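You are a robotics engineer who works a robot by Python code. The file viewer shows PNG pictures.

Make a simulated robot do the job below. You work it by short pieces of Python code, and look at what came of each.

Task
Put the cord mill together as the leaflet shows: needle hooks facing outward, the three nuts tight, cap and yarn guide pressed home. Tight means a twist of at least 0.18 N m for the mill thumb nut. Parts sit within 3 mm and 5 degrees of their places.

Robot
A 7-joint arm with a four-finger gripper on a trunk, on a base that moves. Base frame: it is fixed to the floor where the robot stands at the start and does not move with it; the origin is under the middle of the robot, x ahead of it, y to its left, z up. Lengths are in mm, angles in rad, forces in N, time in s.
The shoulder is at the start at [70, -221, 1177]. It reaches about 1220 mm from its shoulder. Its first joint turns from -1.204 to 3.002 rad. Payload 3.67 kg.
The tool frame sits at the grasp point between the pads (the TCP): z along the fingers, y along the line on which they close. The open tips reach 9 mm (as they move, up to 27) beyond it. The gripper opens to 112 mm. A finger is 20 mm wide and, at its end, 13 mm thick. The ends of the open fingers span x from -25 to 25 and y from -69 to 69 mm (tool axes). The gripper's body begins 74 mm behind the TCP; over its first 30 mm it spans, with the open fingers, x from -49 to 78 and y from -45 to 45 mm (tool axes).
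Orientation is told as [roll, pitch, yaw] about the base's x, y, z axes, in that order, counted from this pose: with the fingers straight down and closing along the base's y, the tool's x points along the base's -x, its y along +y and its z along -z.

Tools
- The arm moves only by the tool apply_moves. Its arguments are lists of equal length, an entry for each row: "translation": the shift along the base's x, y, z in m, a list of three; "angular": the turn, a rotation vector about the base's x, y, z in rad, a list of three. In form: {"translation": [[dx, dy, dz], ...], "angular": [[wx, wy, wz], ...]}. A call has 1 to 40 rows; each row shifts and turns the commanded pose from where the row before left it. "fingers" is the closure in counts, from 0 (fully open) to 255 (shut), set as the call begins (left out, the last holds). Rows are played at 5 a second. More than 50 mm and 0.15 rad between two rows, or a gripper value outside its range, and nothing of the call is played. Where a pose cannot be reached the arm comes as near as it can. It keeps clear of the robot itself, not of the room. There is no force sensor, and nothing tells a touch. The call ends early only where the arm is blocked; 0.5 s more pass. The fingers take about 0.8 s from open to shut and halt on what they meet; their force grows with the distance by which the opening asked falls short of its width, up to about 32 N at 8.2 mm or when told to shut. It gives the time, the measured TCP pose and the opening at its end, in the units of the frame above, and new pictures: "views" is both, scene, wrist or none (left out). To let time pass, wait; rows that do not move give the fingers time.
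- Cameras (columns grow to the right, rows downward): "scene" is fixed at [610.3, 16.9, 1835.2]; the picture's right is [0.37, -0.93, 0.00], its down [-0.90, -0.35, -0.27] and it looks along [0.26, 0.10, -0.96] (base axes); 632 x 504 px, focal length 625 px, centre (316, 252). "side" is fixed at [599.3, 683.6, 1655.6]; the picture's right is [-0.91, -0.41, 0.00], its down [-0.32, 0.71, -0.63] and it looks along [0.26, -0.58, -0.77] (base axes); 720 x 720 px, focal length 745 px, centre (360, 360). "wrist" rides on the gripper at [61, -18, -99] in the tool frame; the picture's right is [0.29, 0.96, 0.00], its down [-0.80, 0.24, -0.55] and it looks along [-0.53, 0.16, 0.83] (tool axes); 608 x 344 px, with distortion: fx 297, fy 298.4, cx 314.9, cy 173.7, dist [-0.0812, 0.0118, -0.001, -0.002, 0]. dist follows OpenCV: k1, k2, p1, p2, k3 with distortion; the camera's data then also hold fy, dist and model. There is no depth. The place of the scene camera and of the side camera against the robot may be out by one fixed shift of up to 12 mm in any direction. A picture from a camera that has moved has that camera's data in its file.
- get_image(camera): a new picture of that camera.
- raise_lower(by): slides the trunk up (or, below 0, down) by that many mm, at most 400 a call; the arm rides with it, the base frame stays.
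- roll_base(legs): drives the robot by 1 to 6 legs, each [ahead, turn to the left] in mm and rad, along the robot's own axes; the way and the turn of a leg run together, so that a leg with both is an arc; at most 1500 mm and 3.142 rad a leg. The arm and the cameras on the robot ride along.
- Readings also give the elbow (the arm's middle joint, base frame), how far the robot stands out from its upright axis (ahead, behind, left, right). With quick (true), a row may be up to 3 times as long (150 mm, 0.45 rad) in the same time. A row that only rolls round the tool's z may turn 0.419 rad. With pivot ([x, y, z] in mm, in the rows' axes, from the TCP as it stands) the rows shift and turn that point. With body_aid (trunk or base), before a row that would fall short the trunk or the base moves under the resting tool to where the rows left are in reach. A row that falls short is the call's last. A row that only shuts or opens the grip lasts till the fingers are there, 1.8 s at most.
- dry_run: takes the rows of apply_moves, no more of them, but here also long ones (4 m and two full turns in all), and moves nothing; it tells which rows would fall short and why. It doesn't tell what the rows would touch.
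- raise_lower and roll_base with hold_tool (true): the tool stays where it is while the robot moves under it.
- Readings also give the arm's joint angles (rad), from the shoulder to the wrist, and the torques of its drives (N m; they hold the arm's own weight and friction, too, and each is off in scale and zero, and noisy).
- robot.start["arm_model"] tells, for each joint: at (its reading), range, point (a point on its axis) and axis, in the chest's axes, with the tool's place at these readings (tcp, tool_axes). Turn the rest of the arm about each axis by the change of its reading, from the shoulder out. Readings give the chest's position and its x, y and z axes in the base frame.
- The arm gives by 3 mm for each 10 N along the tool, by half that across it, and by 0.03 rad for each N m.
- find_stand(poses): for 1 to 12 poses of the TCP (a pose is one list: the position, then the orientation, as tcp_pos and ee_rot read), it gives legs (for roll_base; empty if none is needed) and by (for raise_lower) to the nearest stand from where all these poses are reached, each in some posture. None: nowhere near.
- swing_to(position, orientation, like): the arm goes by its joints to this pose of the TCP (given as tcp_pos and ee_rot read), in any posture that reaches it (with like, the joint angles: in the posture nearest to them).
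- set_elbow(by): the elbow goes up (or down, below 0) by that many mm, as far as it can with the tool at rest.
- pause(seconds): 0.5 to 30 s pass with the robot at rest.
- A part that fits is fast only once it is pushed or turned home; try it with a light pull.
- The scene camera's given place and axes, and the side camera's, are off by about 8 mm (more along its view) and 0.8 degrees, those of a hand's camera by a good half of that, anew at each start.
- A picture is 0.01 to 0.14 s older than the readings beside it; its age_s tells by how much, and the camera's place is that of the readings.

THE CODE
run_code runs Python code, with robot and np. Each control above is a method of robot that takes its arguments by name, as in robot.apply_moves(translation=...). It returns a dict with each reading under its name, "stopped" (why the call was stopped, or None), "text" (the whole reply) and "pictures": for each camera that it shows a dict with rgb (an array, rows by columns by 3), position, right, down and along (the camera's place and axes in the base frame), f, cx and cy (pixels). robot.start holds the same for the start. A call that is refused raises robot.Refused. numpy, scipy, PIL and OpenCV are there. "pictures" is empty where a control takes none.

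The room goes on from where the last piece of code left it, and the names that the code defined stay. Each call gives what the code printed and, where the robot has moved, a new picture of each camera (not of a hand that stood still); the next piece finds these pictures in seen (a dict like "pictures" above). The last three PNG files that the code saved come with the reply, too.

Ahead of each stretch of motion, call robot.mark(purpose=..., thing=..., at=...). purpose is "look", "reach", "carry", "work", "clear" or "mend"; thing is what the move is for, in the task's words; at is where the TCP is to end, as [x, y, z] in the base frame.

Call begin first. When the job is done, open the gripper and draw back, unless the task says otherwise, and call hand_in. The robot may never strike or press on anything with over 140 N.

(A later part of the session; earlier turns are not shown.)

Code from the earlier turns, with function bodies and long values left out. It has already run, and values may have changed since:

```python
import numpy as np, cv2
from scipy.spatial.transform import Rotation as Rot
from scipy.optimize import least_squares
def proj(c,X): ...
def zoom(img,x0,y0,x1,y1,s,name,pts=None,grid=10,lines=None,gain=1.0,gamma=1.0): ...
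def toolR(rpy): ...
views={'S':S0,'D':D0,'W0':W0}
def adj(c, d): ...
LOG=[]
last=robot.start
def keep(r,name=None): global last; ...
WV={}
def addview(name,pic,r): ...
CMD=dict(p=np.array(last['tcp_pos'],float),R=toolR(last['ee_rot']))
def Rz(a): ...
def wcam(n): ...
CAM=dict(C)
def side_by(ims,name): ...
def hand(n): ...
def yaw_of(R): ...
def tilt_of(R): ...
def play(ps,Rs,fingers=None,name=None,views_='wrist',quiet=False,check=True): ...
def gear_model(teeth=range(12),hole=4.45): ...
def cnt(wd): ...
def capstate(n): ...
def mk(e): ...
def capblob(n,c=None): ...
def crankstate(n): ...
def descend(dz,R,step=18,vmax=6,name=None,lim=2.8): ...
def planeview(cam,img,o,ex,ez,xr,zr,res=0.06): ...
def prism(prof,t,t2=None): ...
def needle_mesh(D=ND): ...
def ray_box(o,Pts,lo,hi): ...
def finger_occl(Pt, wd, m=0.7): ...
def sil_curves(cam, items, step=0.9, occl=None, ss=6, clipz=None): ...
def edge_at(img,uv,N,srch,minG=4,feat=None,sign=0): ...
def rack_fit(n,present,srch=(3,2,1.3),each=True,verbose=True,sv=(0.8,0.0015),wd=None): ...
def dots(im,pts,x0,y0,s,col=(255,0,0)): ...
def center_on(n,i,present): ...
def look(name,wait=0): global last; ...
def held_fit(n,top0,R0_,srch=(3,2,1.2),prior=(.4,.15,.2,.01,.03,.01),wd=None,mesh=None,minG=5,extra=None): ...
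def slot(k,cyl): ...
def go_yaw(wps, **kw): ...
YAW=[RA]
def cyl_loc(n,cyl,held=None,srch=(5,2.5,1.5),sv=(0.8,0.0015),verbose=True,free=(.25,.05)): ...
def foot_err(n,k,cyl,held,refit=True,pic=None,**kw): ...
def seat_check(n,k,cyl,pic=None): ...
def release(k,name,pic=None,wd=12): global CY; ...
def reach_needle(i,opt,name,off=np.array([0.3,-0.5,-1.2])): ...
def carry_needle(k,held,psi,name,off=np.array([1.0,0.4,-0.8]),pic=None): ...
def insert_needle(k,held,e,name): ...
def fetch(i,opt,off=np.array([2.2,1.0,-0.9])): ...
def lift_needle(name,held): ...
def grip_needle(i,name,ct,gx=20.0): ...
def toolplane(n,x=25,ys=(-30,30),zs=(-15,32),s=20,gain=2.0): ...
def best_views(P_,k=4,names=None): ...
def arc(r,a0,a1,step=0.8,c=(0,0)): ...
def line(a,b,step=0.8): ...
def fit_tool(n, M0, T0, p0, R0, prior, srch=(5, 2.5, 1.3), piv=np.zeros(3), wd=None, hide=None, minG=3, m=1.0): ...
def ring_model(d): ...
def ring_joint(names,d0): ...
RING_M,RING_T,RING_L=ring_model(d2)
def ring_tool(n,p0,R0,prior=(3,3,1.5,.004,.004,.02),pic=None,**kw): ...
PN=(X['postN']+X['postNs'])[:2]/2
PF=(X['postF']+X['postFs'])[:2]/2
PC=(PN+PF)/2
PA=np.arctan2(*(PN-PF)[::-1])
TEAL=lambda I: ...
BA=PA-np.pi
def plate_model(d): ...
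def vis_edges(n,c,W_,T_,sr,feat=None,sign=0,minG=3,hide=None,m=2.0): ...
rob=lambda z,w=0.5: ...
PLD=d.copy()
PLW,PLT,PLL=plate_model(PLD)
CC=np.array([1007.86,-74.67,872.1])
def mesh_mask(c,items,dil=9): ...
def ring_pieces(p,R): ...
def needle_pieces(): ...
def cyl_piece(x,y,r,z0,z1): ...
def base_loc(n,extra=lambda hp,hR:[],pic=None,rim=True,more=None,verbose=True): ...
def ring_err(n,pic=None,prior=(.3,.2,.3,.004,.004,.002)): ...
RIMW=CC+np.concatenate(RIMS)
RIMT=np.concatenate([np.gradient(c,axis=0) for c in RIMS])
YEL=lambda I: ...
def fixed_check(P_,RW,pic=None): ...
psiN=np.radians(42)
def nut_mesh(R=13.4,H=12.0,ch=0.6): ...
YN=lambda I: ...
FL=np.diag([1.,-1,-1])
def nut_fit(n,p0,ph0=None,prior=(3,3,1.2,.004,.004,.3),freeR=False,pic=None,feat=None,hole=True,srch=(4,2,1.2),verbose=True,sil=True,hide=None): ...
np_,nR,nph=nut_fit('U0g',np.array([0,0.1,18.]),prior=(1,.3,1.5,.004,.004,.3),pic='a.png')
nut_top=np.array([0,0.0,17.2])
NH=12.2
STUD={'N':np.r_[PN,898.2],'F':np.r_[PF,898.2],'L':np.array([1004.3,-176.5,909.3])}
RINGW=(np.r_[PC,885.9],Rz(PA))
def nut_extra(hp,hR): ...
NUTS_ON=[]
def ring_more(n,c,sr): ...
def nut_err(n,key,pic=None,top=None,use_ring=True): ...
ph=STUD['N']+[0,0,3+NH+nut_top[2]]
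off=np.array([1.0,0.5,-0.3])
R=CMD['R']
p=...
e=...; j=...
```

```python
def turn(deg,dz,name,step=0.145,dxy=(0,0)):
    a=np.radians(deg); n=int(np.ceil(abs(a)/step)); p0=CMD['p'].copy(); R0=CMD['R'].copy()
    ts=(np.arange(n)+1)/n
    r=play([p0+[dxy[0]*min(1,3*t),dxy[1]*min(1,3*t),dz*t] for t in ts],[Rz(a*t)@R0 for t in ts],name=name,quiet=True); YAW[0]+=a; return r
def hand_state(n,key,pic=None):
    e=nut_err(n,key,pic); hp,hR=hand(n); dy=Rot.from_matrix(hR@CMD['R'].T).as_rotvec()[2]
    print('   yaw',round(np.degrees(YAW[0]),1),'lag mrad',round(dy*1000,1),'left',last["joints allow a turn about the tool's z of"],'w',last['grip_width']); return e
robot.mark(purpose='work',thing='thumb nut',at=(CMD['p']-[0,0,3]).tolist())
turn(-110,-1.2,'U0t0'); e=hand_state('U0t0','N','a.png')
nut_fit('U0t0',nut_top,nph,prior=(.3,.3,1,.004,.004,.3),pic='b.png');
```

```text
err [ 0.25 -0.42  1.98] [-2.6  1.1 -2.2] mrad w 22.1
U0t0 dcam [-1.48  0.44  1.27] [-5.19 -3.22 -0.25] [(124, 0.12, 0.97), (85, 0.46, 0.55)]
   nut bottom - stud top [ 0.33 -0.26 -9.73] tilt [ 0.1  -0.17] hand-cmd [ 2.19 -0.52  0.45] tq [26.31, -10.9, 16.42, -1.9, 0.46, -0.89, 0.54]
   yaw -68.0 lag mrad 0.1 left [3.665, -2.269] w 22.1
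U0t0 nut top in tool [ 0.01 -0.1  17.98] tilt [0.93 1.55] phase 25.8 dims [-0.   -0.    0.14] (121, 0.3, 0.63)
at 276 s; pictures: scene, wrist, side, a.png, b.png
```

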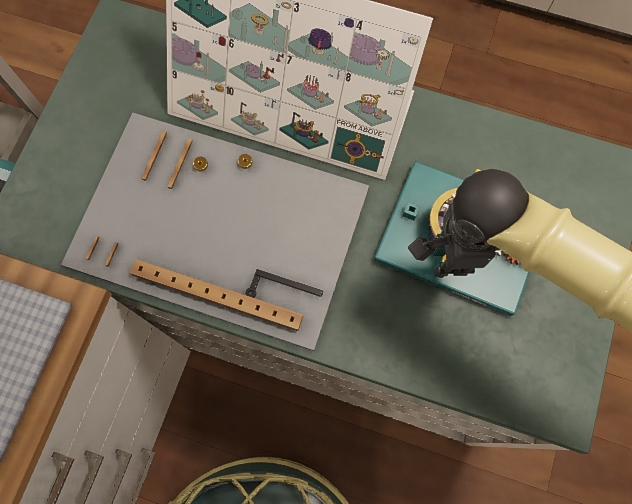

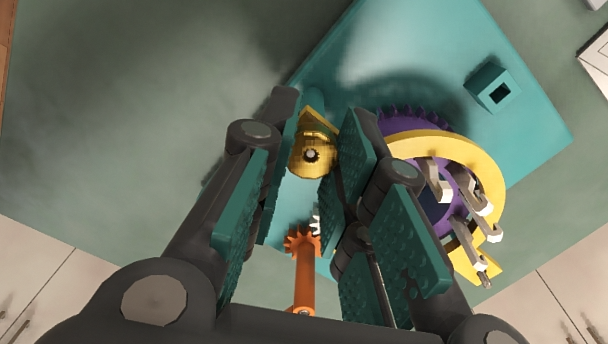

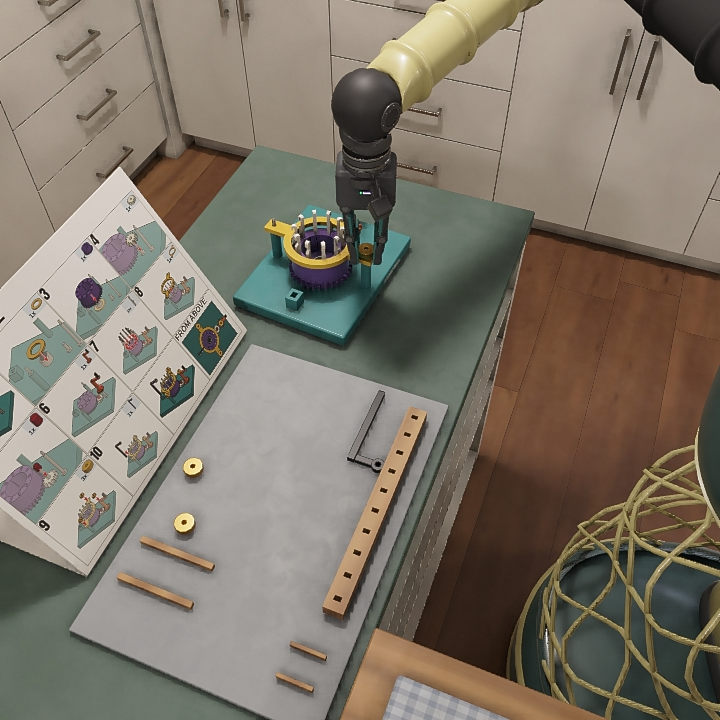

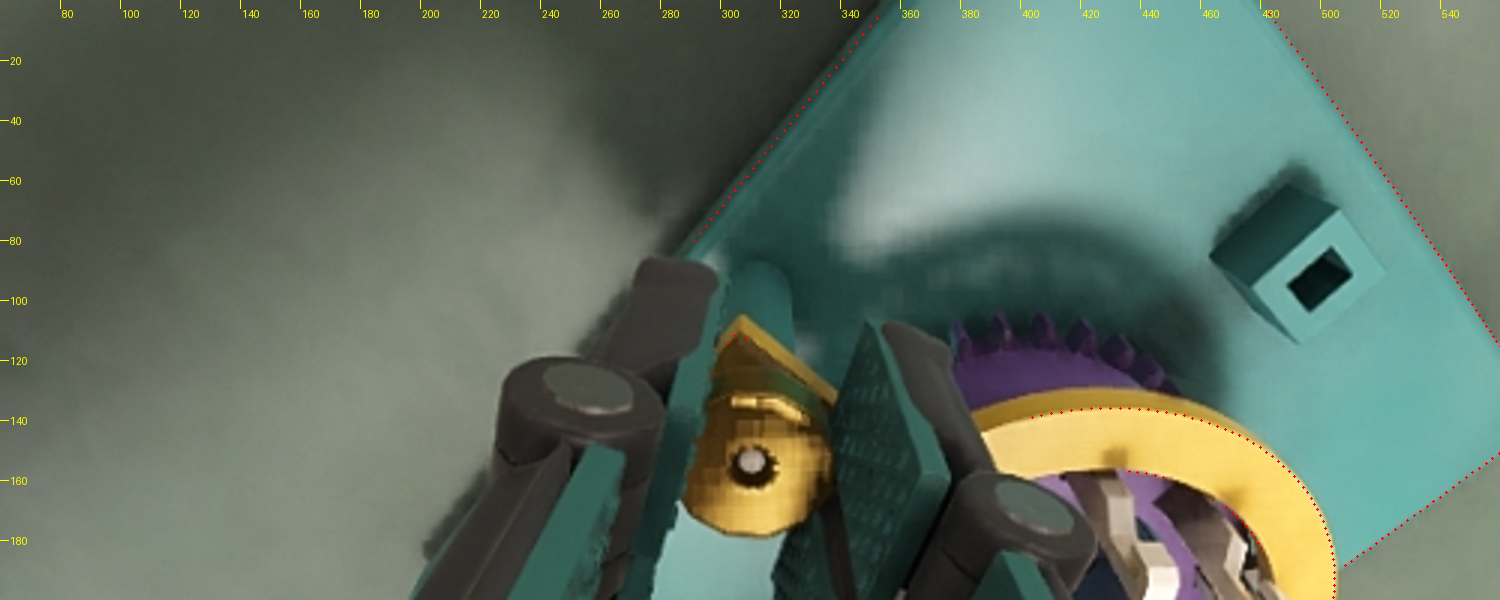

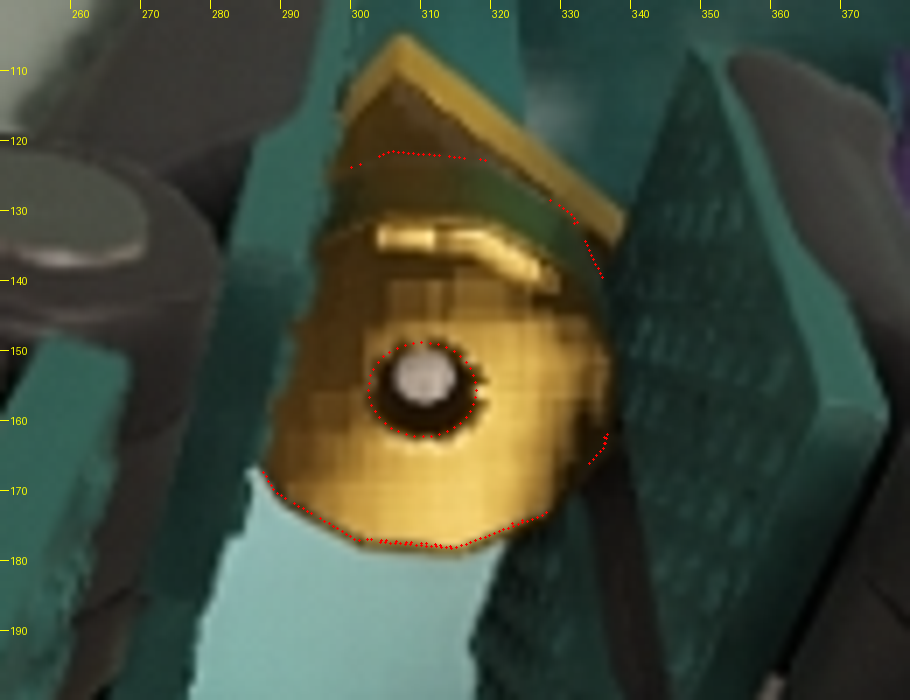

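```python
def base_loc(n,extra=lambda hp,hR:[],pic=None,rim=True,more=None,verbose=True):
    c0=wcam(n); x=np.zeros(6); cb=Rz(-BA)@(c0['position']-np.r_[PC,0])
    good=[k for k,ins in enumerate((cb[0]<PLD[0]-3,cb[1]<PLD[2]-3,cb[0]>PLD[1]+3,cb[1]>PLD[3]+3)) if ins]; sel=np.isin(PLL,good); PW,PT=PLW[sel],PLT[sel]
    for sr in(4,2,1.3):
        CAM[n]=c=adj(c0,x); hp,hR=hand(n); ex=extra(hp,hR); nd=needle_pieces()
        tall=[cyl_piece(*PN,8.5,822,899),cyl_piece(*PF,8.5,822,899),cyl_piece(1004.3,-176.5,10,822,910),cyl_piece(1004.3,-176.5,22,822,836),cyl_piece(*CC[:2],46,822,872),cyl_piece(1010.7,10.4,16,822,845)]
        D_=[(PW,)+vis_edges(n,c,PW,PT,sr,feat=TEAL,hide=mesh_mask(c,ex+nd+tall))]
        if rim: D_.append((RIMW,)+vis_edges(n,c,RIMW,RIMT,sr,hide=mesh_mask(c,ex+nd)))
        if more is not None: D_+=more(n,c,sr)
        def res(y):
            c=adj(c0,y); return np.concatenate([y[:3]/0.9,y[3:]/0.002]+[rob(((proj(c,W_[ii])-e)*N).sum(1)/0.25,0.4) for W_,ii,N,e in D_ if len(ii)])
        x=least_squares(res,x,x_scale=[1,1,1,.005,.005,.005]).x
    CAM[n]=c=adj(c0,x); zs=[np.abs(((proj(c,W_[ii])-e)*N).sum(1)) for W_,ii,N,e in D_ if len(ii)]
    if verbose: print(n,'dcam',x[:3],x[3:]*1000,[(len(z),round(float(np.median(z)),2),round(float((z<.5).mean()),2)) for z in zs])
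    uvs=np.concatenate([proj(c,W_[ii]) for W_,ii,N,e in D_ if len(ii)])
    if pic: dots(zoom(views[n]['rgb'],0,0,608,344,2,None,grid=1000),uvs,0,0,2).save(pic)
    return uvs
for n in('U0j1','U0j2','U0t0'): nut_err(n,'N')
def nutpic(names,f): side_by([zoom(views[n]['rgb'],280,115,345,185,7,None,grid=10) for n in names],f)
turn(-100,-0.2,'U0t1'); e=hand_state('U0t1','N','a.png')
if abs(last['joint torques'][6]-0.5)<0.2:
    turn(-103,-0.3,'U0t2'); e=hand_state('U0t2','N','a.png')
nutpic([n for n in('U0t0','U0t1','U0t2') if n in views],'b.png')
```

```text
U0j1 dcam [-0.65 -0.7   0.51] [-1.35 -0.4  -0.12] [(51, 0.1, 0.76), (150, 0.1, 0.99)]
   nut bottom - stud top [-0.25 -0.5  -7.72] tilt [-0.11 -0.  ] hand-cmd [ 1.5  -0.67 -1.25] tq [26.31, -10.9, 16.42, -1.9, 0.46, -0.89, 0.54]
U0j2 dcam [ 0.32 -0.32  1.45] [-0.14 -1.06  1.01] [(51, 0.1, 0.8), (147, 0.1, 0.99)]
   nut bottom - stud top [ 0.17 -0.55 -9.31] tilt [-0.05  0.08] hand-cmd [ 1.96 -0.67 -0.33] tq [26.31, -10.9, 16.42, -1.9, 0.46, -0.89, 0.54]
U0t0 dcam [-2.62  0.42 -0.65] [-3.81 -1.51  0.6 ] [(102, 0.1, 0.96), (83, 0.22, 0.95)]
   nut bottom - stud top [-1.33 -0.43 -8.03] tilt [ 0.13 -0.04] hand-cmd [ 0.55 -0.62  2.15] tq [26.31, -10.9, 16.42, -1.9, 0.46, -0.89, 0.54]
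  err [0.45 0.38 0.38] [-2.  -0.4  0.2] mrad w 21.7
U0t1 dcam [-0.89 -0.95 -0.25] [2.37 1.69 2.28] [(103, 0.35, 0.78), (96, 0.15, 0.95)]
   nut bottom - stud top [ 0.34 -0.24 -9.19] tilt [0.2  0.17] hand-cmd [ 2.26 -0.32  1.19] tq [25.19, -11.94, 15.62, 0.87, 1.29, -1.07, 0.48]
   yaw -168.0 lag mrad 4.3 left [1.92, -4.014] w 21.7
  err [0.55 0.48 0.38] [-4.   2.1  1.7] mrad w 21.7
U0t2 dcam [-0.41 -0.55  0.76] [ 0.72 -2.54 -1.16] [(83, 0.19, 0.75), (126, 0.11, 0.99)]
   nut bottom - stud top [-0.02 -0.51 -9.87] tilt [0.28 0.23] hand-cmd [ 1.94 -0.56  0.81] tq [26.41, -12.67, 16.72, 0.41, 1.31, -0.73, 0.45]
   yaw -271.0 lag mrad 0.6 left [0.0, -5.76] w 21.7
at 282 s; pictures: scene, wrist, side, a.png, b.png
```

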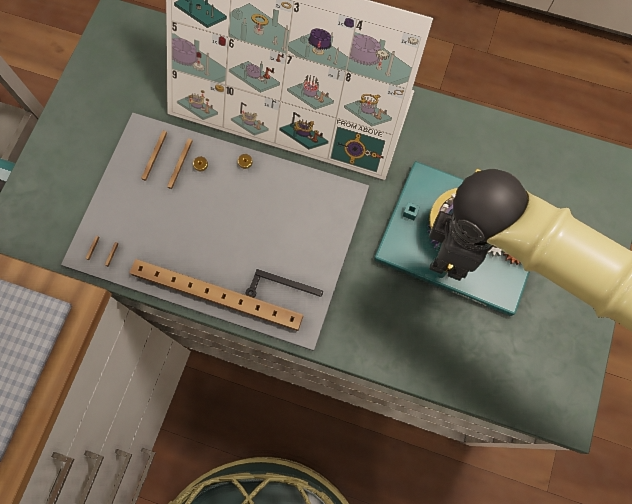

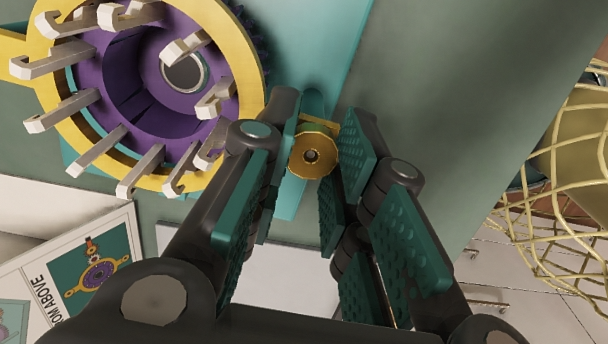

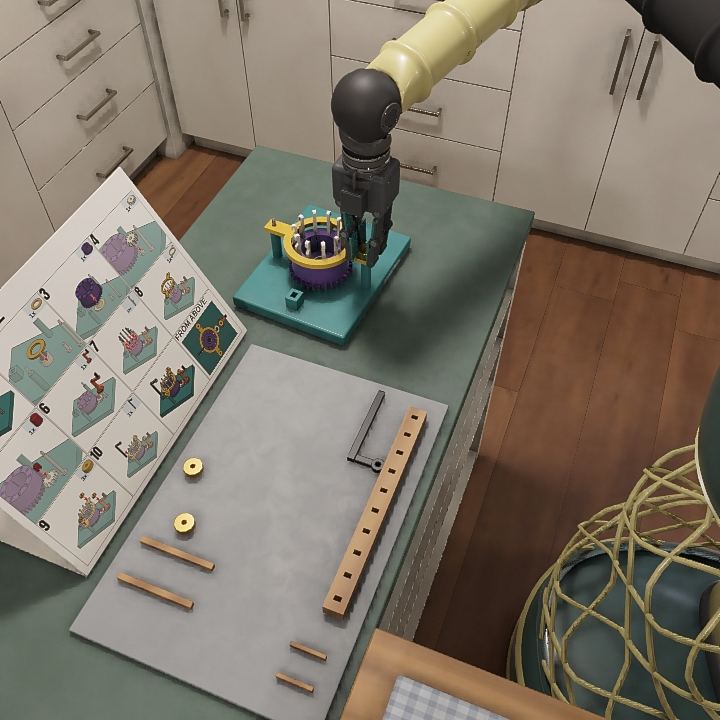

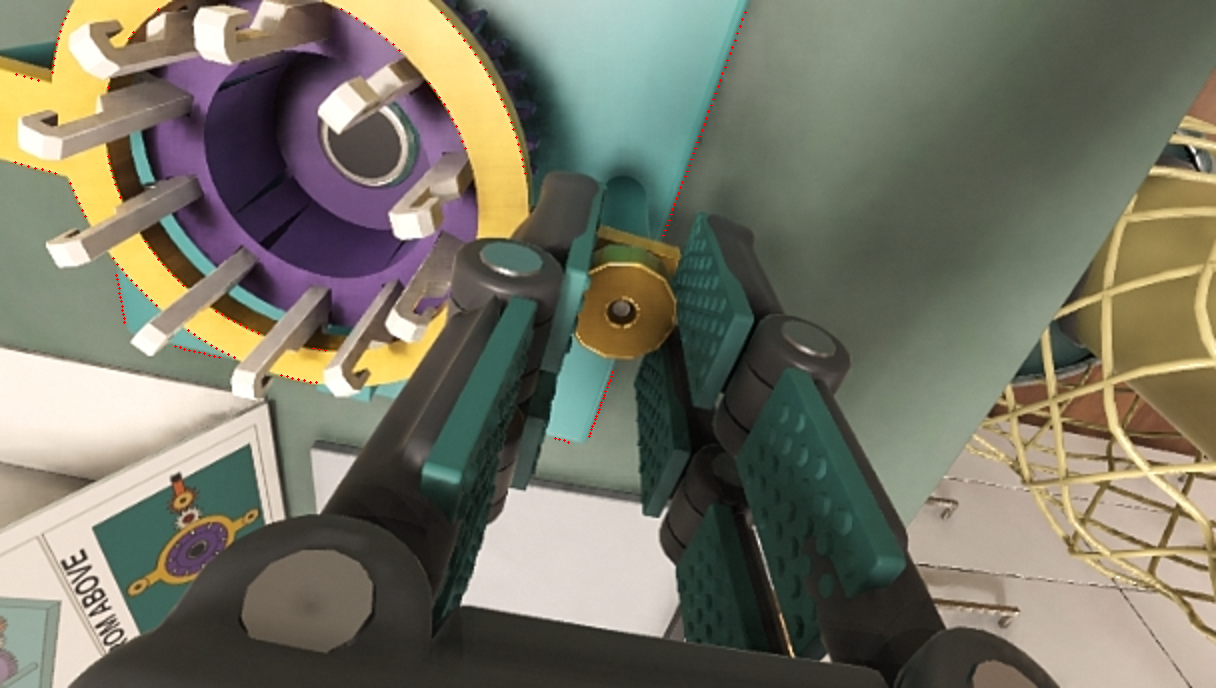

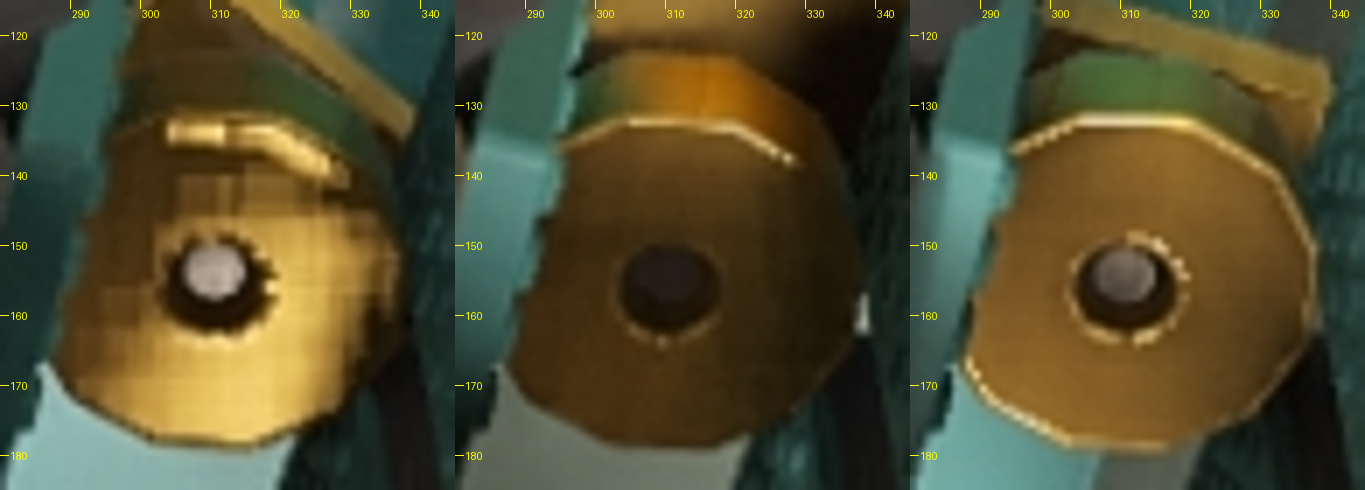

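```python
def roll(deg,name=None,step=0.40,fingers=None,lead=0):
    a=np.radians(deg); n=int(np.ceil(abs(a)/step))+1; p0=CMD['p'].copy(); R0=CMD['R'].copy()
    w=np.ones(n); w[0]=w[-1]=0.55; ts=np.cumsum(w)/w.sum()
    if abs(a)*w.max()/w.sum()>0.415: w=np.ones(n); ts=np.cumsum(w)/w.sum()
    tr=[[0,0,0]]*(n+lead); an=[[0,0,0]]*lead+[[0,0,float(d*a)] for d in np.diff(np.r_[0,ts])]
    t=robot.dry_run(translation=tr,angular=an)['text']
    if not t.startswith('every row is in reach'): raise RuntimeError(t)
    kw={}
    if fingers is not None: kw['fingers']=int(fingers)
    if name: kw['views']='wrist'
    r=robot.apply_moves(translation=tr,angular=an,**kw); CMD['R']=Rz(a)@R0; YAW[0]+=a; keep(r,name); LOG[-1][1]['cmd']=(CMD['p'].copy(),CMD['R'].copy())
    if name: addview(name,r['pictures']['wrist'],r); WV[name]['cmd']=(CMD['p'].copy(),CMD['R'].copy())
    if r['stopped'] or any('out of reach' in k for k in r): print(r['text']); raise RuntimeError('stopped')
    er=Rot.from_matrix(toolR(r['ee_rot'])@CMD['R'].T).as_rotvec()
    print('  roll to',round(np.degrees(YAW[0]),1),'err',(np.array(r['tcp_pos'])-CMD['p']).round(1),(er*1000).round(1),'w',r['grip_width'],'tq7',r['joint torques'][6],'q7',r['joint angles'][6]); return r
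play([CMD['p']+[0,0,2.0]],[CMD['R']],fingers=cnt(31),name='U0o',quiet=True); print(last['joint torques'])
np_,_,ph_=nut_fit('U0o',nut_top,nph,prior=(1.5,1,.6,.004,.004,.3))
assert np.linalg.norm(np_[:2])<1.8 and last['grip_width']>29
roll(325,'U0b'); np_,_,ph_=nut_fit('U0b',nut_top,None,prior=(1.5,1,.6,.004,.004,.3),pic='a.png'); e=nut_err('U0b','N')
```

```text
err [-0.05 -0.22 -0.32] [-1.9  3.   1.7] mrad w 30.9
[29.08, -9.54, 18.75, -2.87, 0.29, -0.07, 0.4]
U0o nut top in tool [ 1.49 -1.15 16.67] tilt [-0.49 -1.47] phase 27.1 dims [ 0.    0.   -0.12] (233, 0.22, 0.76)
Traceback (most recent call last):
  File "code129", line 18, in <module>
    assert np.linalg.norm(np_[:2])<1.8 and last['grip_width']>29
           ^^^^^^^^^^^^^^^^^^^^^^^^^^^^^^^^^^^^^^^^^^^^^^^^^^^^^
AssertionError
at 283 s; pictures: scene, wrist, side
```

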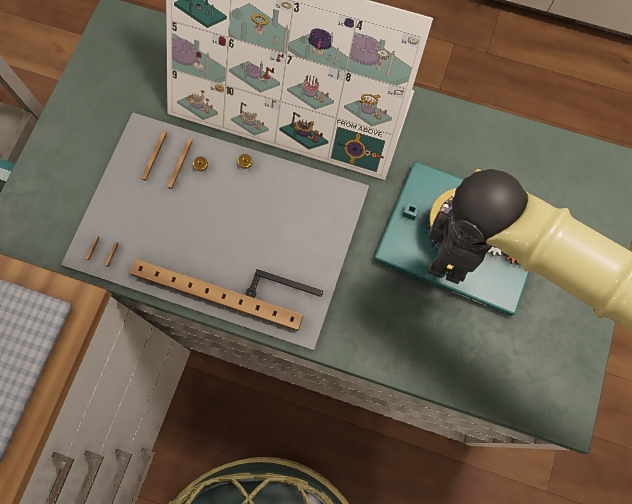

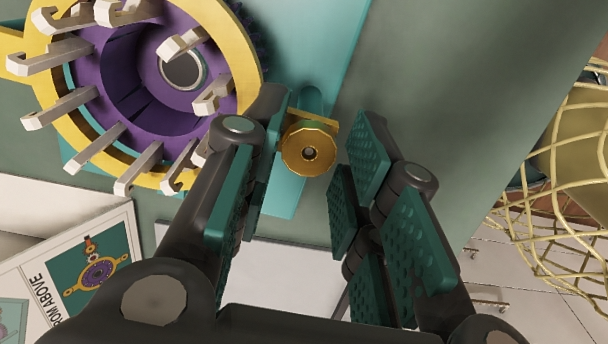

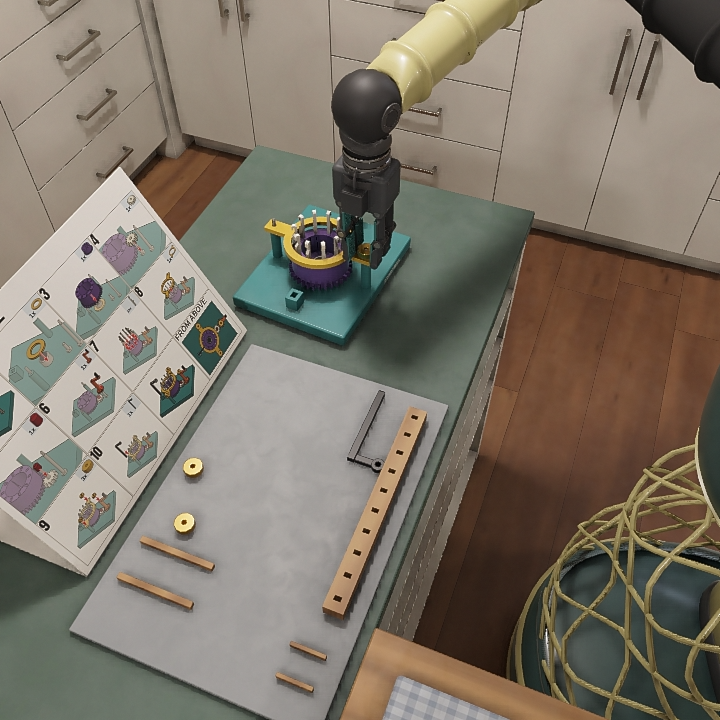

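```python
roll(325,'U0b'); np_,_,ph_=nut_fit('U0b',nut_top,None,prior=(1.5,1,.6,.004,.004,.3),pic='a.png'); e=nut_err('U0b','N')
```

```text
roll to 54.0 err [ 0.2  0.3 -1.1] [ 3.6 -0.1 -1.5] w 30.9 tq7 0.55 q7 -2.82
U0b nut top in tool [ 0.71 -1.03 16.3 ] tilt [ 1.04 -1.99] phase 0.9 dims [ 0.    0.   -0.11] (261, 0.28, 0.77)
U0b dcam [ 0.2  -0.69 -0.07] [ 2.07 -0.71  0.01] [(56, 0.11, 0.96), (164, 0.1, 0.97)]
   nut bottom - stud top [ -0.47   0.41 -10.74] tilt [ 0.03 -0.24] hand-cmd [ 1.36  0.11 -2.06] tq [29.36, -10.47, 18.54, -1.79, 0.32, -0.07, 0.55]
at 286 s; pictures: scene, wrist, side, a.png
```

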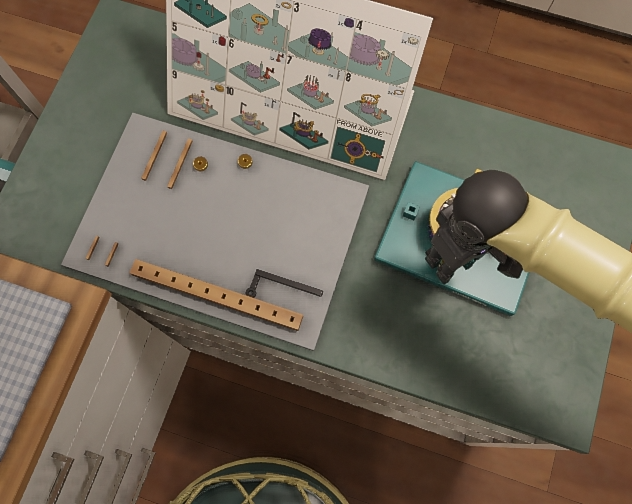

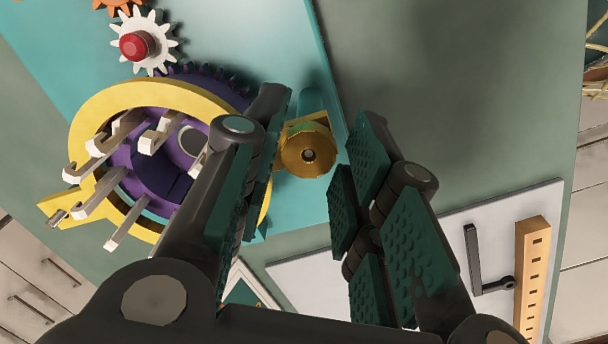

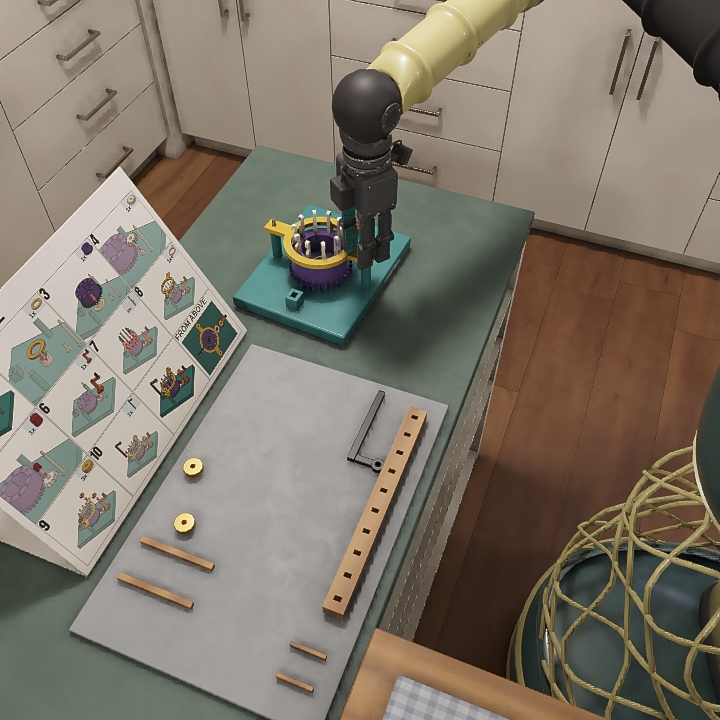

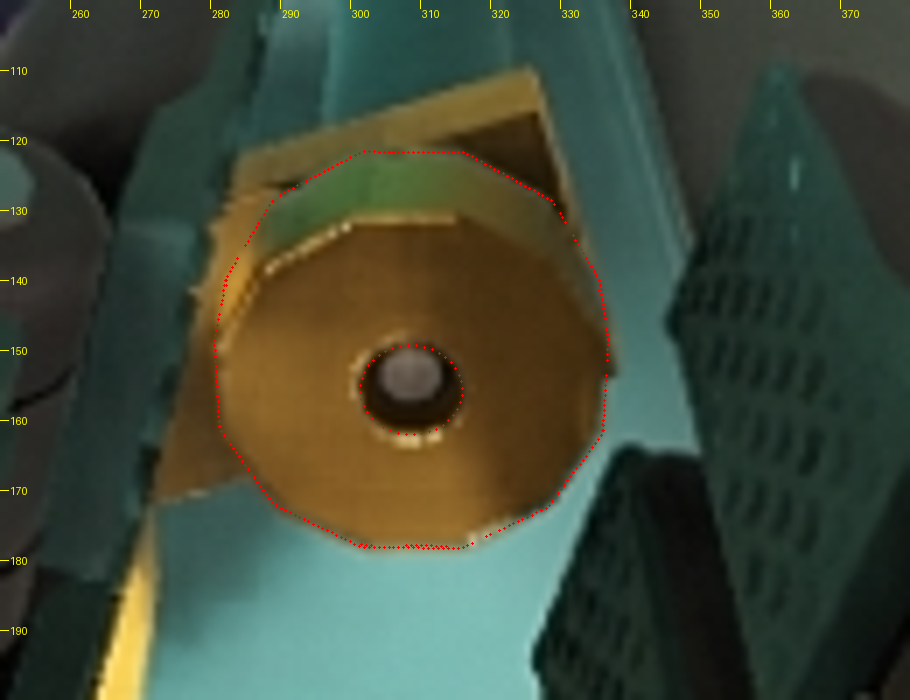

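```python
R=CMD['R']
play([CMD['p']+R@[0,-0.7,0]],[R],fingers=cnt(18.5),name='U0g2',quiet=True); print(last['joint torques'])
_,_,ph1=nut_fit('U0g2',nut_top,ph_,prior=(.5,.3,1,.004,.004,.3))
roll(-110,'U0t3',step=0.3); _,_,ph2=nut_fit('U0t3',nut_top,ph1,prior=(.5,.3,1,.004,.004,.3)); e=hand_state('U0t3','N')
if last['joint torques'][6]<0.68 and abs(ph2-ph1)<0.05:
    roll(-110,'U0t4',step=0.3); _,_,ph2=nut_fit('U0t4',nut_top,ph1,prior=(.5,.3,1,.004,.004,.3)); e=hand_state('U0t4','N')
    if last['joint torques'][6]<0.68 and abs(ph2-ph1)<0.05:
        roll(-105,'U0t5',step=0.3); _,_,ph2=nut_fit('U0t5',nut_top,ph1,prior=(.5,.3,1,.004,.004,.3)); e=hand_state('U0t5','N')
nutpic([n for n in('U0g2','U0t3','U0t4','U0t5') if n in views],'b.png')
```

```text
err [0.79 1.39 0.68] [ 3.6 -0.1 -1.5] mrad w 22.4
[29.06, -11.71, 18.18, -2.29, 0.3, -0.54, 0.46]
U0g2 nut top in tool [ 0.62 -0.13 16.68] tilt [-0.3  -1.13] phase 2.8 dims [ 0.    0.   -0.08] (154, 0.12, 0.95)
  roll to -56.0 err [0.6 1.3 0.4] [-1.1 -1.9  1.4] w 22.4 tq7 0.41 q7 -0.902
U0t3 nut top in tool [ 0.3  -0.3  17.44] tilt [ 1.59 -0.39] phase 3.9 dims [0.   0.   0.06] (150, 0.26, 0.65)
U0t3 dcam [0.44 1.56 0.56] [-4.12 -3.01  0.97] [(104, 0.1, 0.99), (84, 0.39, 0.65)]
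   nut bottom - stud top [-0.22 -0.27 -9.81] tilt [-0.07 -0.1 ] hand-cmd [ 0.98 -0.08 -1.13] tq [30.71, -12.0, 19.68, -2.52, 0.15, -0.58, 0.41]
   yaw -56.0 lag mrad 2.7 left [3.84, -2.094] w 22.4
  roll to -166.0 err [ 0.5  1.  -1.8] [-3.6  2.2 -2.7] w 22.4 tq7 0.43 q7 1.019
U0t4 nut top in tool [ 0.38 -0.1  16.71] tilt [ 0.2  -2.58] phase 4.9 dims [ 0.    0.   -0.08] (172, 0.09, 0.95)
U0t4 dcam [-0.64 -0.21  0.21] [2.23 1.49 2.8 ] [(100, 0.3, 0.68), (96, 0.1, 1.0)]
   nut bottom - stud top [  0.28  -0.11 -10.06] tilt [0.29 0.18] hand-cmd [ 1.68  0.23 -1.39] tq [30.55, -13.31, 19.72, -2.52, 0.08, -0.6, 0.43]
   yaw -166.0 lag mrad -1.6 left [1.92, -4.014] w 22.4
  roll to -271.0 err [ 0.6  0.9 -2.1] [ 2.   1.  -3.3] w 22.4 tq7 0.42 q7 2.85
U0t5 nut top in tool [ 0.33 -0.02 16.66] tilt [-0.57 -1.79] phase 5.8 dims [ 0.   -0.   -0.05] (135, 0.25, 0.73)
U0t5 dcam [-0.01 -0.04 -0.76] [-0.   -2.14  0.72] [(83, 0.2, 0.81), (129, 0.11, 0.96)]
   nut bottom - stud top [  0.05  -0.47 -10.43] tilt [ 0.29 -0.13] hand-cmd [ 1.44 -0.29 -1.76] tq [30.14, -12.11, 19.7, -2.82, 0.17, -0.64, 0.42]
   yaw -271.0 lag mrad -0.4 left [0.175, -5.76] w 22.4
at 293 s; pictures: scene, wrist, side, b.png
```

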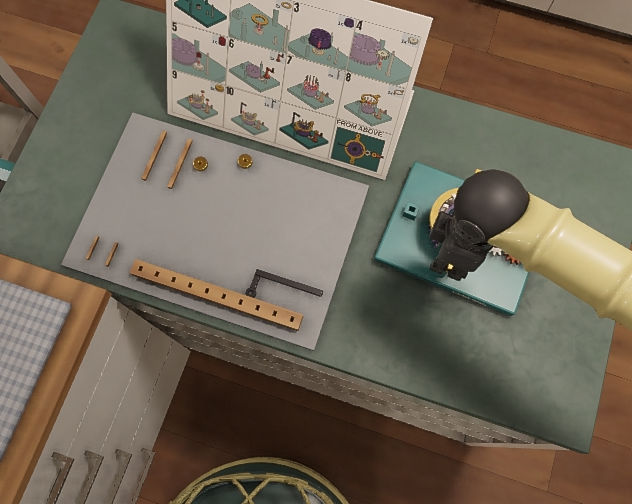

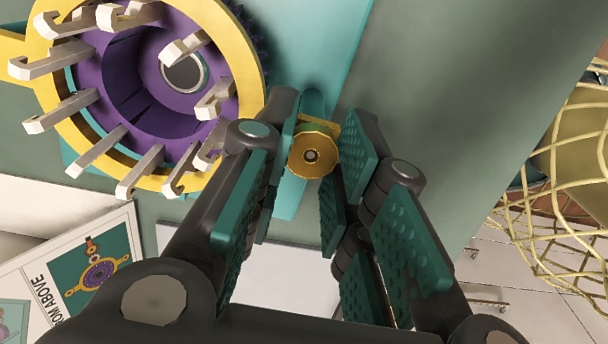

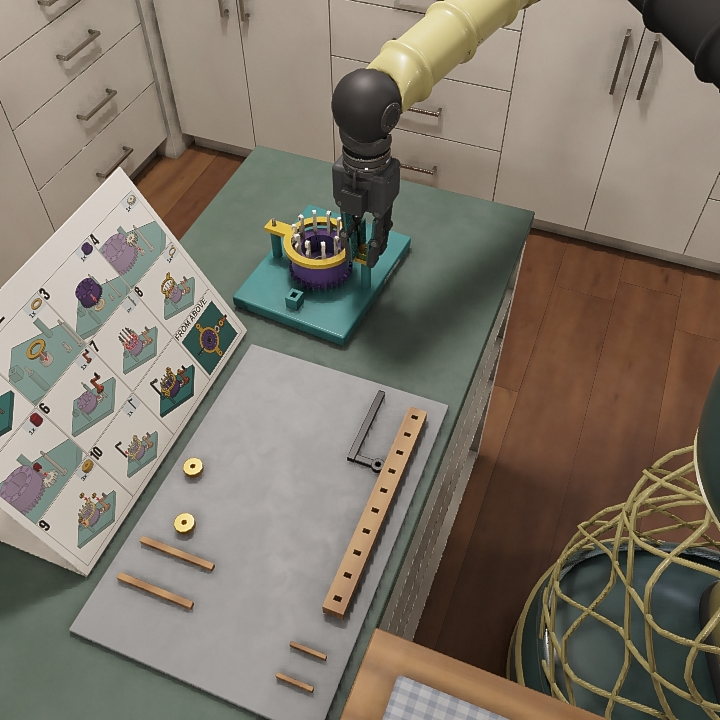

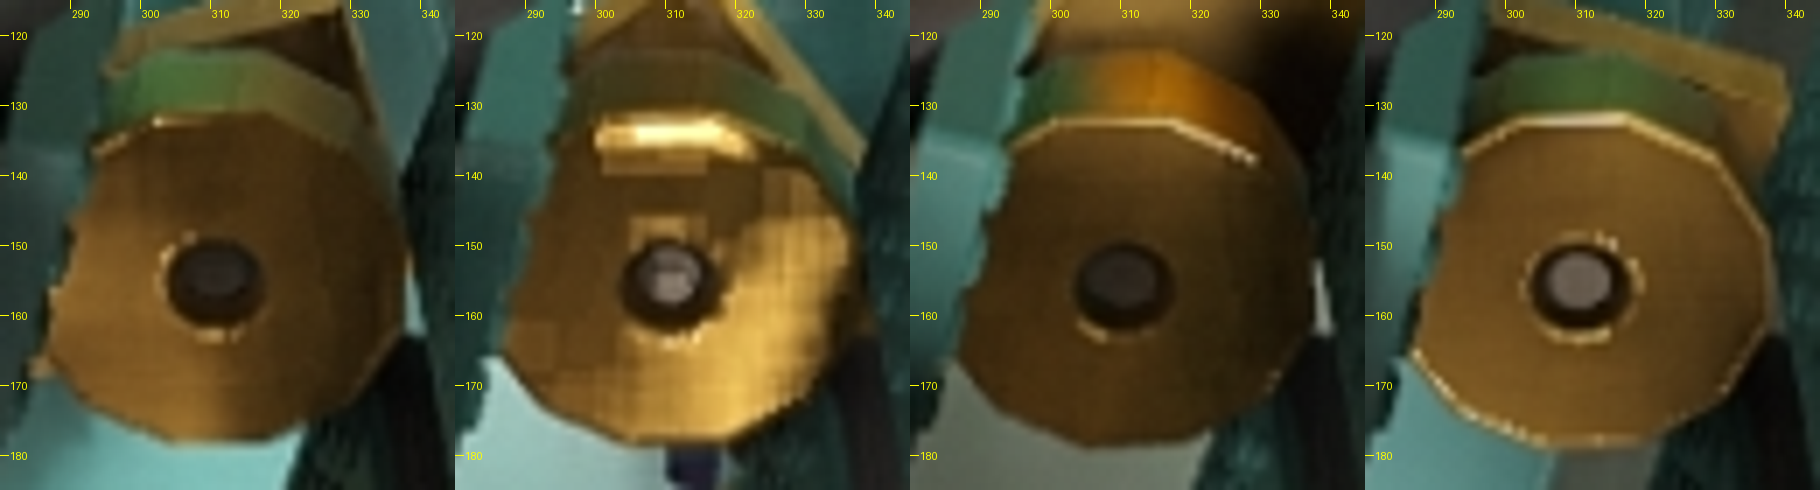

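```python
def regrip(name,deg=325,wopen=31,wgrip=18.5,dz=0.0):
    roll(deg,name+'b',fingers=cnt(wopen),lead=2)
    p,_,ph=nut_fit(name+'b',nut_top,None,prior=(1.5,1,.6,.004,.004,.3))
    R=CMD['R']; d=np.array([p[0]-0.45-(16.6-p[2])*0.55,p[1]+0.15,0])*0.7; d[np.abs(d)<0.35]=0
    play([CMD['p']+R@d+[0,0,dz]],[R],fingers=cnt(wgrip),name=name+'g',quiet=True)
    return nut_fit(name+'g',nut_top,ph,prior=(.5,.3,1,.004,.004,.3))[2]
def stroke(name,degs,ph,key,lim=0.62):
    done=0; names=[]
    for j,d in enumerate(degs):
        n=name+'t%d'%j; roll(-d,n,step=0.3); done+=d; names.append(n); ph2=nut_fit(n,nut_top,ph,prior=(.5,.3,1,.004,.004,.3))[2]; hand_state(n,key)
        t7=last['joint torques'][6]
        if t7>lim or t7<0.25 or abs(ph2-ph)>0.055: break
        ph=ph2
    nutpic(names,'b.png'); return done,ph2
ph1=regrip('U0c',dz=-0.6); done,ph2=stroke('U0c',[85,80,80,80],ph1,'N'); print(done)
```

```text
roll to 54.0 err [ 0.9  1.5 -0.6] [4.  2.1 0.5] w 30.5 tq7 0.57 q7 -2.826
U0cb nut top in tool [ 1.11 -0.89 17.63] tilt [ 0.7  -2.16] phase 9.9 dims [-0.   0.  -0.1] (268, 0.33, 0.72)
  err [1.27 0.29 0.08] [ 5.2 -1.3 -1.5] mrad w 23.9
U0cg nut top in tool [ 1.24 -0.01 17.63] tilt [ 0.02 -1.31] phase 8.7 dims [ 0.    0.   -0.14] (188, 0.18, 0.89)
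  roll to -31.0 err [ 0.3 -0.3 -0.1] [ 3.9 -1.2 -5.9] w 23.5 tq7 0.47 q7 -1.335
U0ct0 nut top in tool [ 1.03 -0.08 17.55] tilt [ 0.03 -1.72] phase 9.5 dims [ 0.    0.   -0.08] (158, 0.21, 0.76)
U0ct0 dcam [-0.76  0.71 -0.31] [ 0.81 -0.4   0.83] [(93, 0.1, 0.98), (21, 0.19, 0.9)]
   nut bottom - stud top [-0.26 -0.3  -9.09] tilt [-0.24 -0.12] hand-cmd [0.94 0.87 0.19] tq [27.88, -11.66, 17.06, -1.49, 0.81, 0.12, 0.47]
   yaw -31.0 lag mrad -5.1 left [4.189, -1.571] w 23.5
  roll to -111.0 err [-0.   0.2 -0.4] [-2.2 -0.2 -0.7] w 22.9 tq7 0.51 q7 0.058
U0ct1 nut top in tool [ 0.41 -0.13 17.6 ] tilt [ 0.88 -1.01] phase 11.2 dims [ 0.   -0.   -0.05] (162, 0.28, 0.69)
U0ct1 dcam [-0.35  0.16  0.54] [-0.26 -1.5   1.44] [(92, 0.2, 0.92), (186, 0.1, 1.0)]
   nut bottom - stud top [  0.02  -0.26 -10.1 ] tilt [-0.1   0.13] hand-cmd [ 1.3   1.05 -0.82] tq [28.61, -9.79, 17.51, -3.63, -0.11, 0.01, 0.51]
   yaw -111.0 lag mrad 1.2 left [2.793, -2.967] w 22.9
  roll to -191.0 err [-0.1  0.1 -0.6] [ 0.6 -2.2 -5.6] w 22.9 tq7 0.54 q7 1.457
U0ct2 nut top in tool [ 0.25 -0.03 17.97] tilt [-0.12 -1.82] phase 16.0 dims [-0.   0.  -0.1] (142, 0.21, 0.86)
U0ct2 dcam [ 0.65 -0.33 -0.51] [ 4.01  1.97 -0.13] [(124, 0.1, 0.95), (109, 0.19, 0.98)]
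   nut bottom - stud top [ 0.42 -0.19 -9.6 ] tilt [ 0.2 -0.1] hand-cmd [ 1.85  1.   -0.32] tq [29.03, -11.08, 18.27, -3.68, -0.4, 0.13, 0.54]
   yaw -191.0 lag mrad -5.5 left [1.396, -4.363] w 22.9
245
at 303 s; pictures: scene, wrist, side, b.png
```

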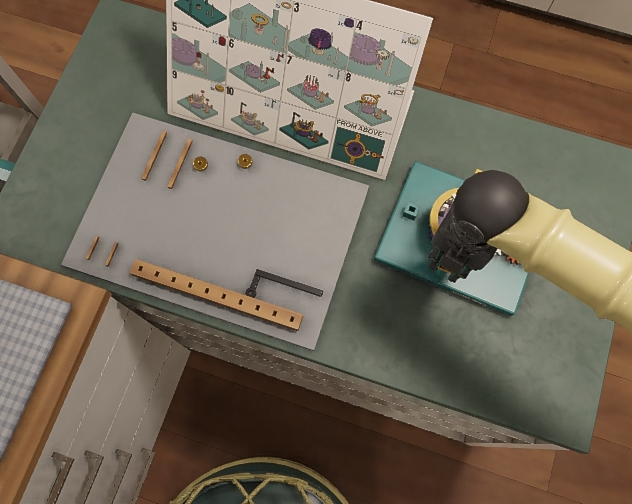

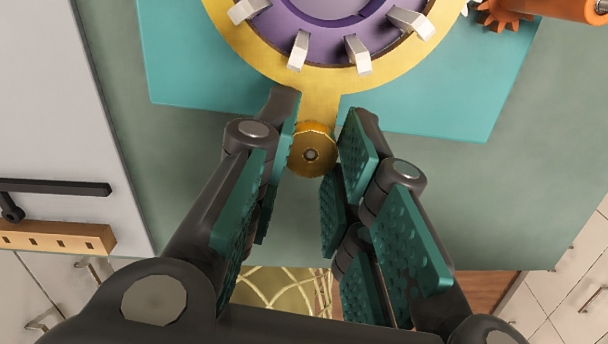

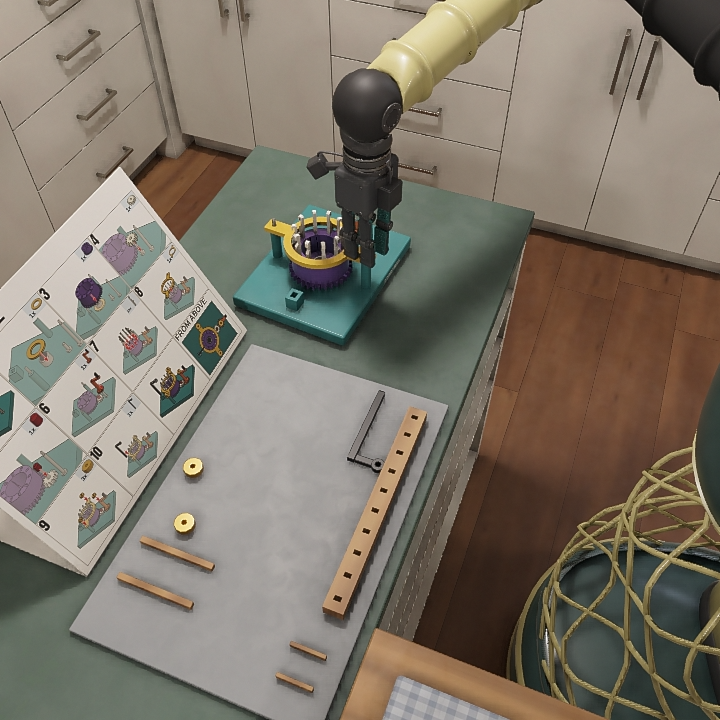

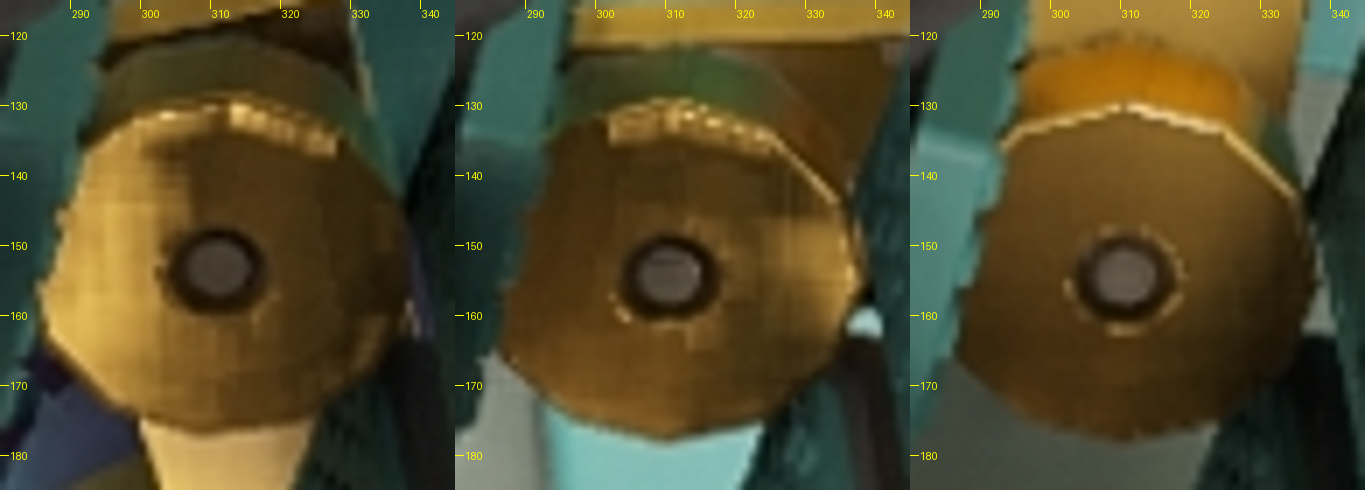

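```python
names=[]; ph=ph2
for j in range(3):
    n='U0d%d'%j; roll(-20,n,step=0.2); names.append(n); ph2=nut_fit(n,nut_top,None,prior=(.5,.3,1,.004,.004,.3))[2]; hand_state(n,'N')
    print('slip',round(np.degrees(ph2-ph)%30,1)); ph=ph2
    if abs(last['joint torques'][6]-0.47)>0.2: break
nutpic(names,'b.png')
```

```text
roll to -211.0 err [-0.   1.3 -0.2] [ 1.4  0.3 -3.5] w 22.9 tq7 0.5 q7 1.803
U0d0 nut top in tool [ 0.15 -0.08 18.02] tilt [ 0.33 -1.95] phase 16.4 dims [-0.   -0.   -0.06] (162, 0.2, 0.91)
U0d0 dcam [ 0.64 -0.38 -1.32] [ 3.69  2.27 -2.21] [(114, 0.1, 0.97), (109, 0.1, 0.91)]
   nut bottom - stud top [ 0.46 -0.29 -9.73] tilt [ 0.28 -0.13] hand-cmd [ 1.93  0.88 -0.45] tq [28.91, -10.75, 17.07, -3.89, -0.09, 0.19, 0.5]
   yaw -211.0 lag mrad -5.8 left [1.047, -4.712] w 22.9
slip 0.4
  roll to -231.0 err [-0.   1.2 -0.2] [ 3.6  0.3 -3.5] w 22.9 tq7 0.39 q7 2.152
U0d1 nut top in tool [ 0.33 -0.04 17.59] tilt [-0.43 -1.39] phase 16.9 dims [ 0.   -0.   -0.08] (147, 0.28, 0.66)
U0d1 dcam [ 0.29 -0.42  0.68] [ 4.06 -0.29 -1.36] [(112, 0.11, 0.73), (98, 0.11, 0.97)]
   nut bottom - stud top [  0.24  -0.13 -10.4 ] tilt [ 0.2  -0.28] hand-cmd [ 1.67  0.97 -1.12] tq [28.74, -9.44, 18.66, -3.4, -0.21, -0.03, 0.39]
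   yaw -231.0 lag mrad -4.6 left [0.873, -5.061] w 22.9
slip 0.4
  roll to -251.0 err [-0.   1.2 -0.3] [-1.3  0.6  0.6] w 22.9 tq7 0.41 q7 2.498
U0d2 nut top in tool [ 0.31 -0.19 17.52] tilt [ 0.92 -1.77] phase 17.5 dims [ 0.    0.   -0.05] (153, 0.18, 0.8)
U0d2 dcam [-0.2  -1.64 -0.06] [ 0.39 -0.91 -1.04] [(90, 0.21, 0.64), (100, 0.1, 0.91)]
   nut bottom - stud top [  0.26  -0.16 -10.39] tilt [ 0.16 -0.15] hand-cmd [ 1.68  1.01 -1.11] tq [27.96, -9.95, 17.79, -3.82, -0.27, 0.21, 0.41]
   yaw -251.0 lag mrad -1.0 left [0.524, -5.411] w 22.9
slip 0.7
at 305 s; pictures: scene, wrist, side, b.png
```

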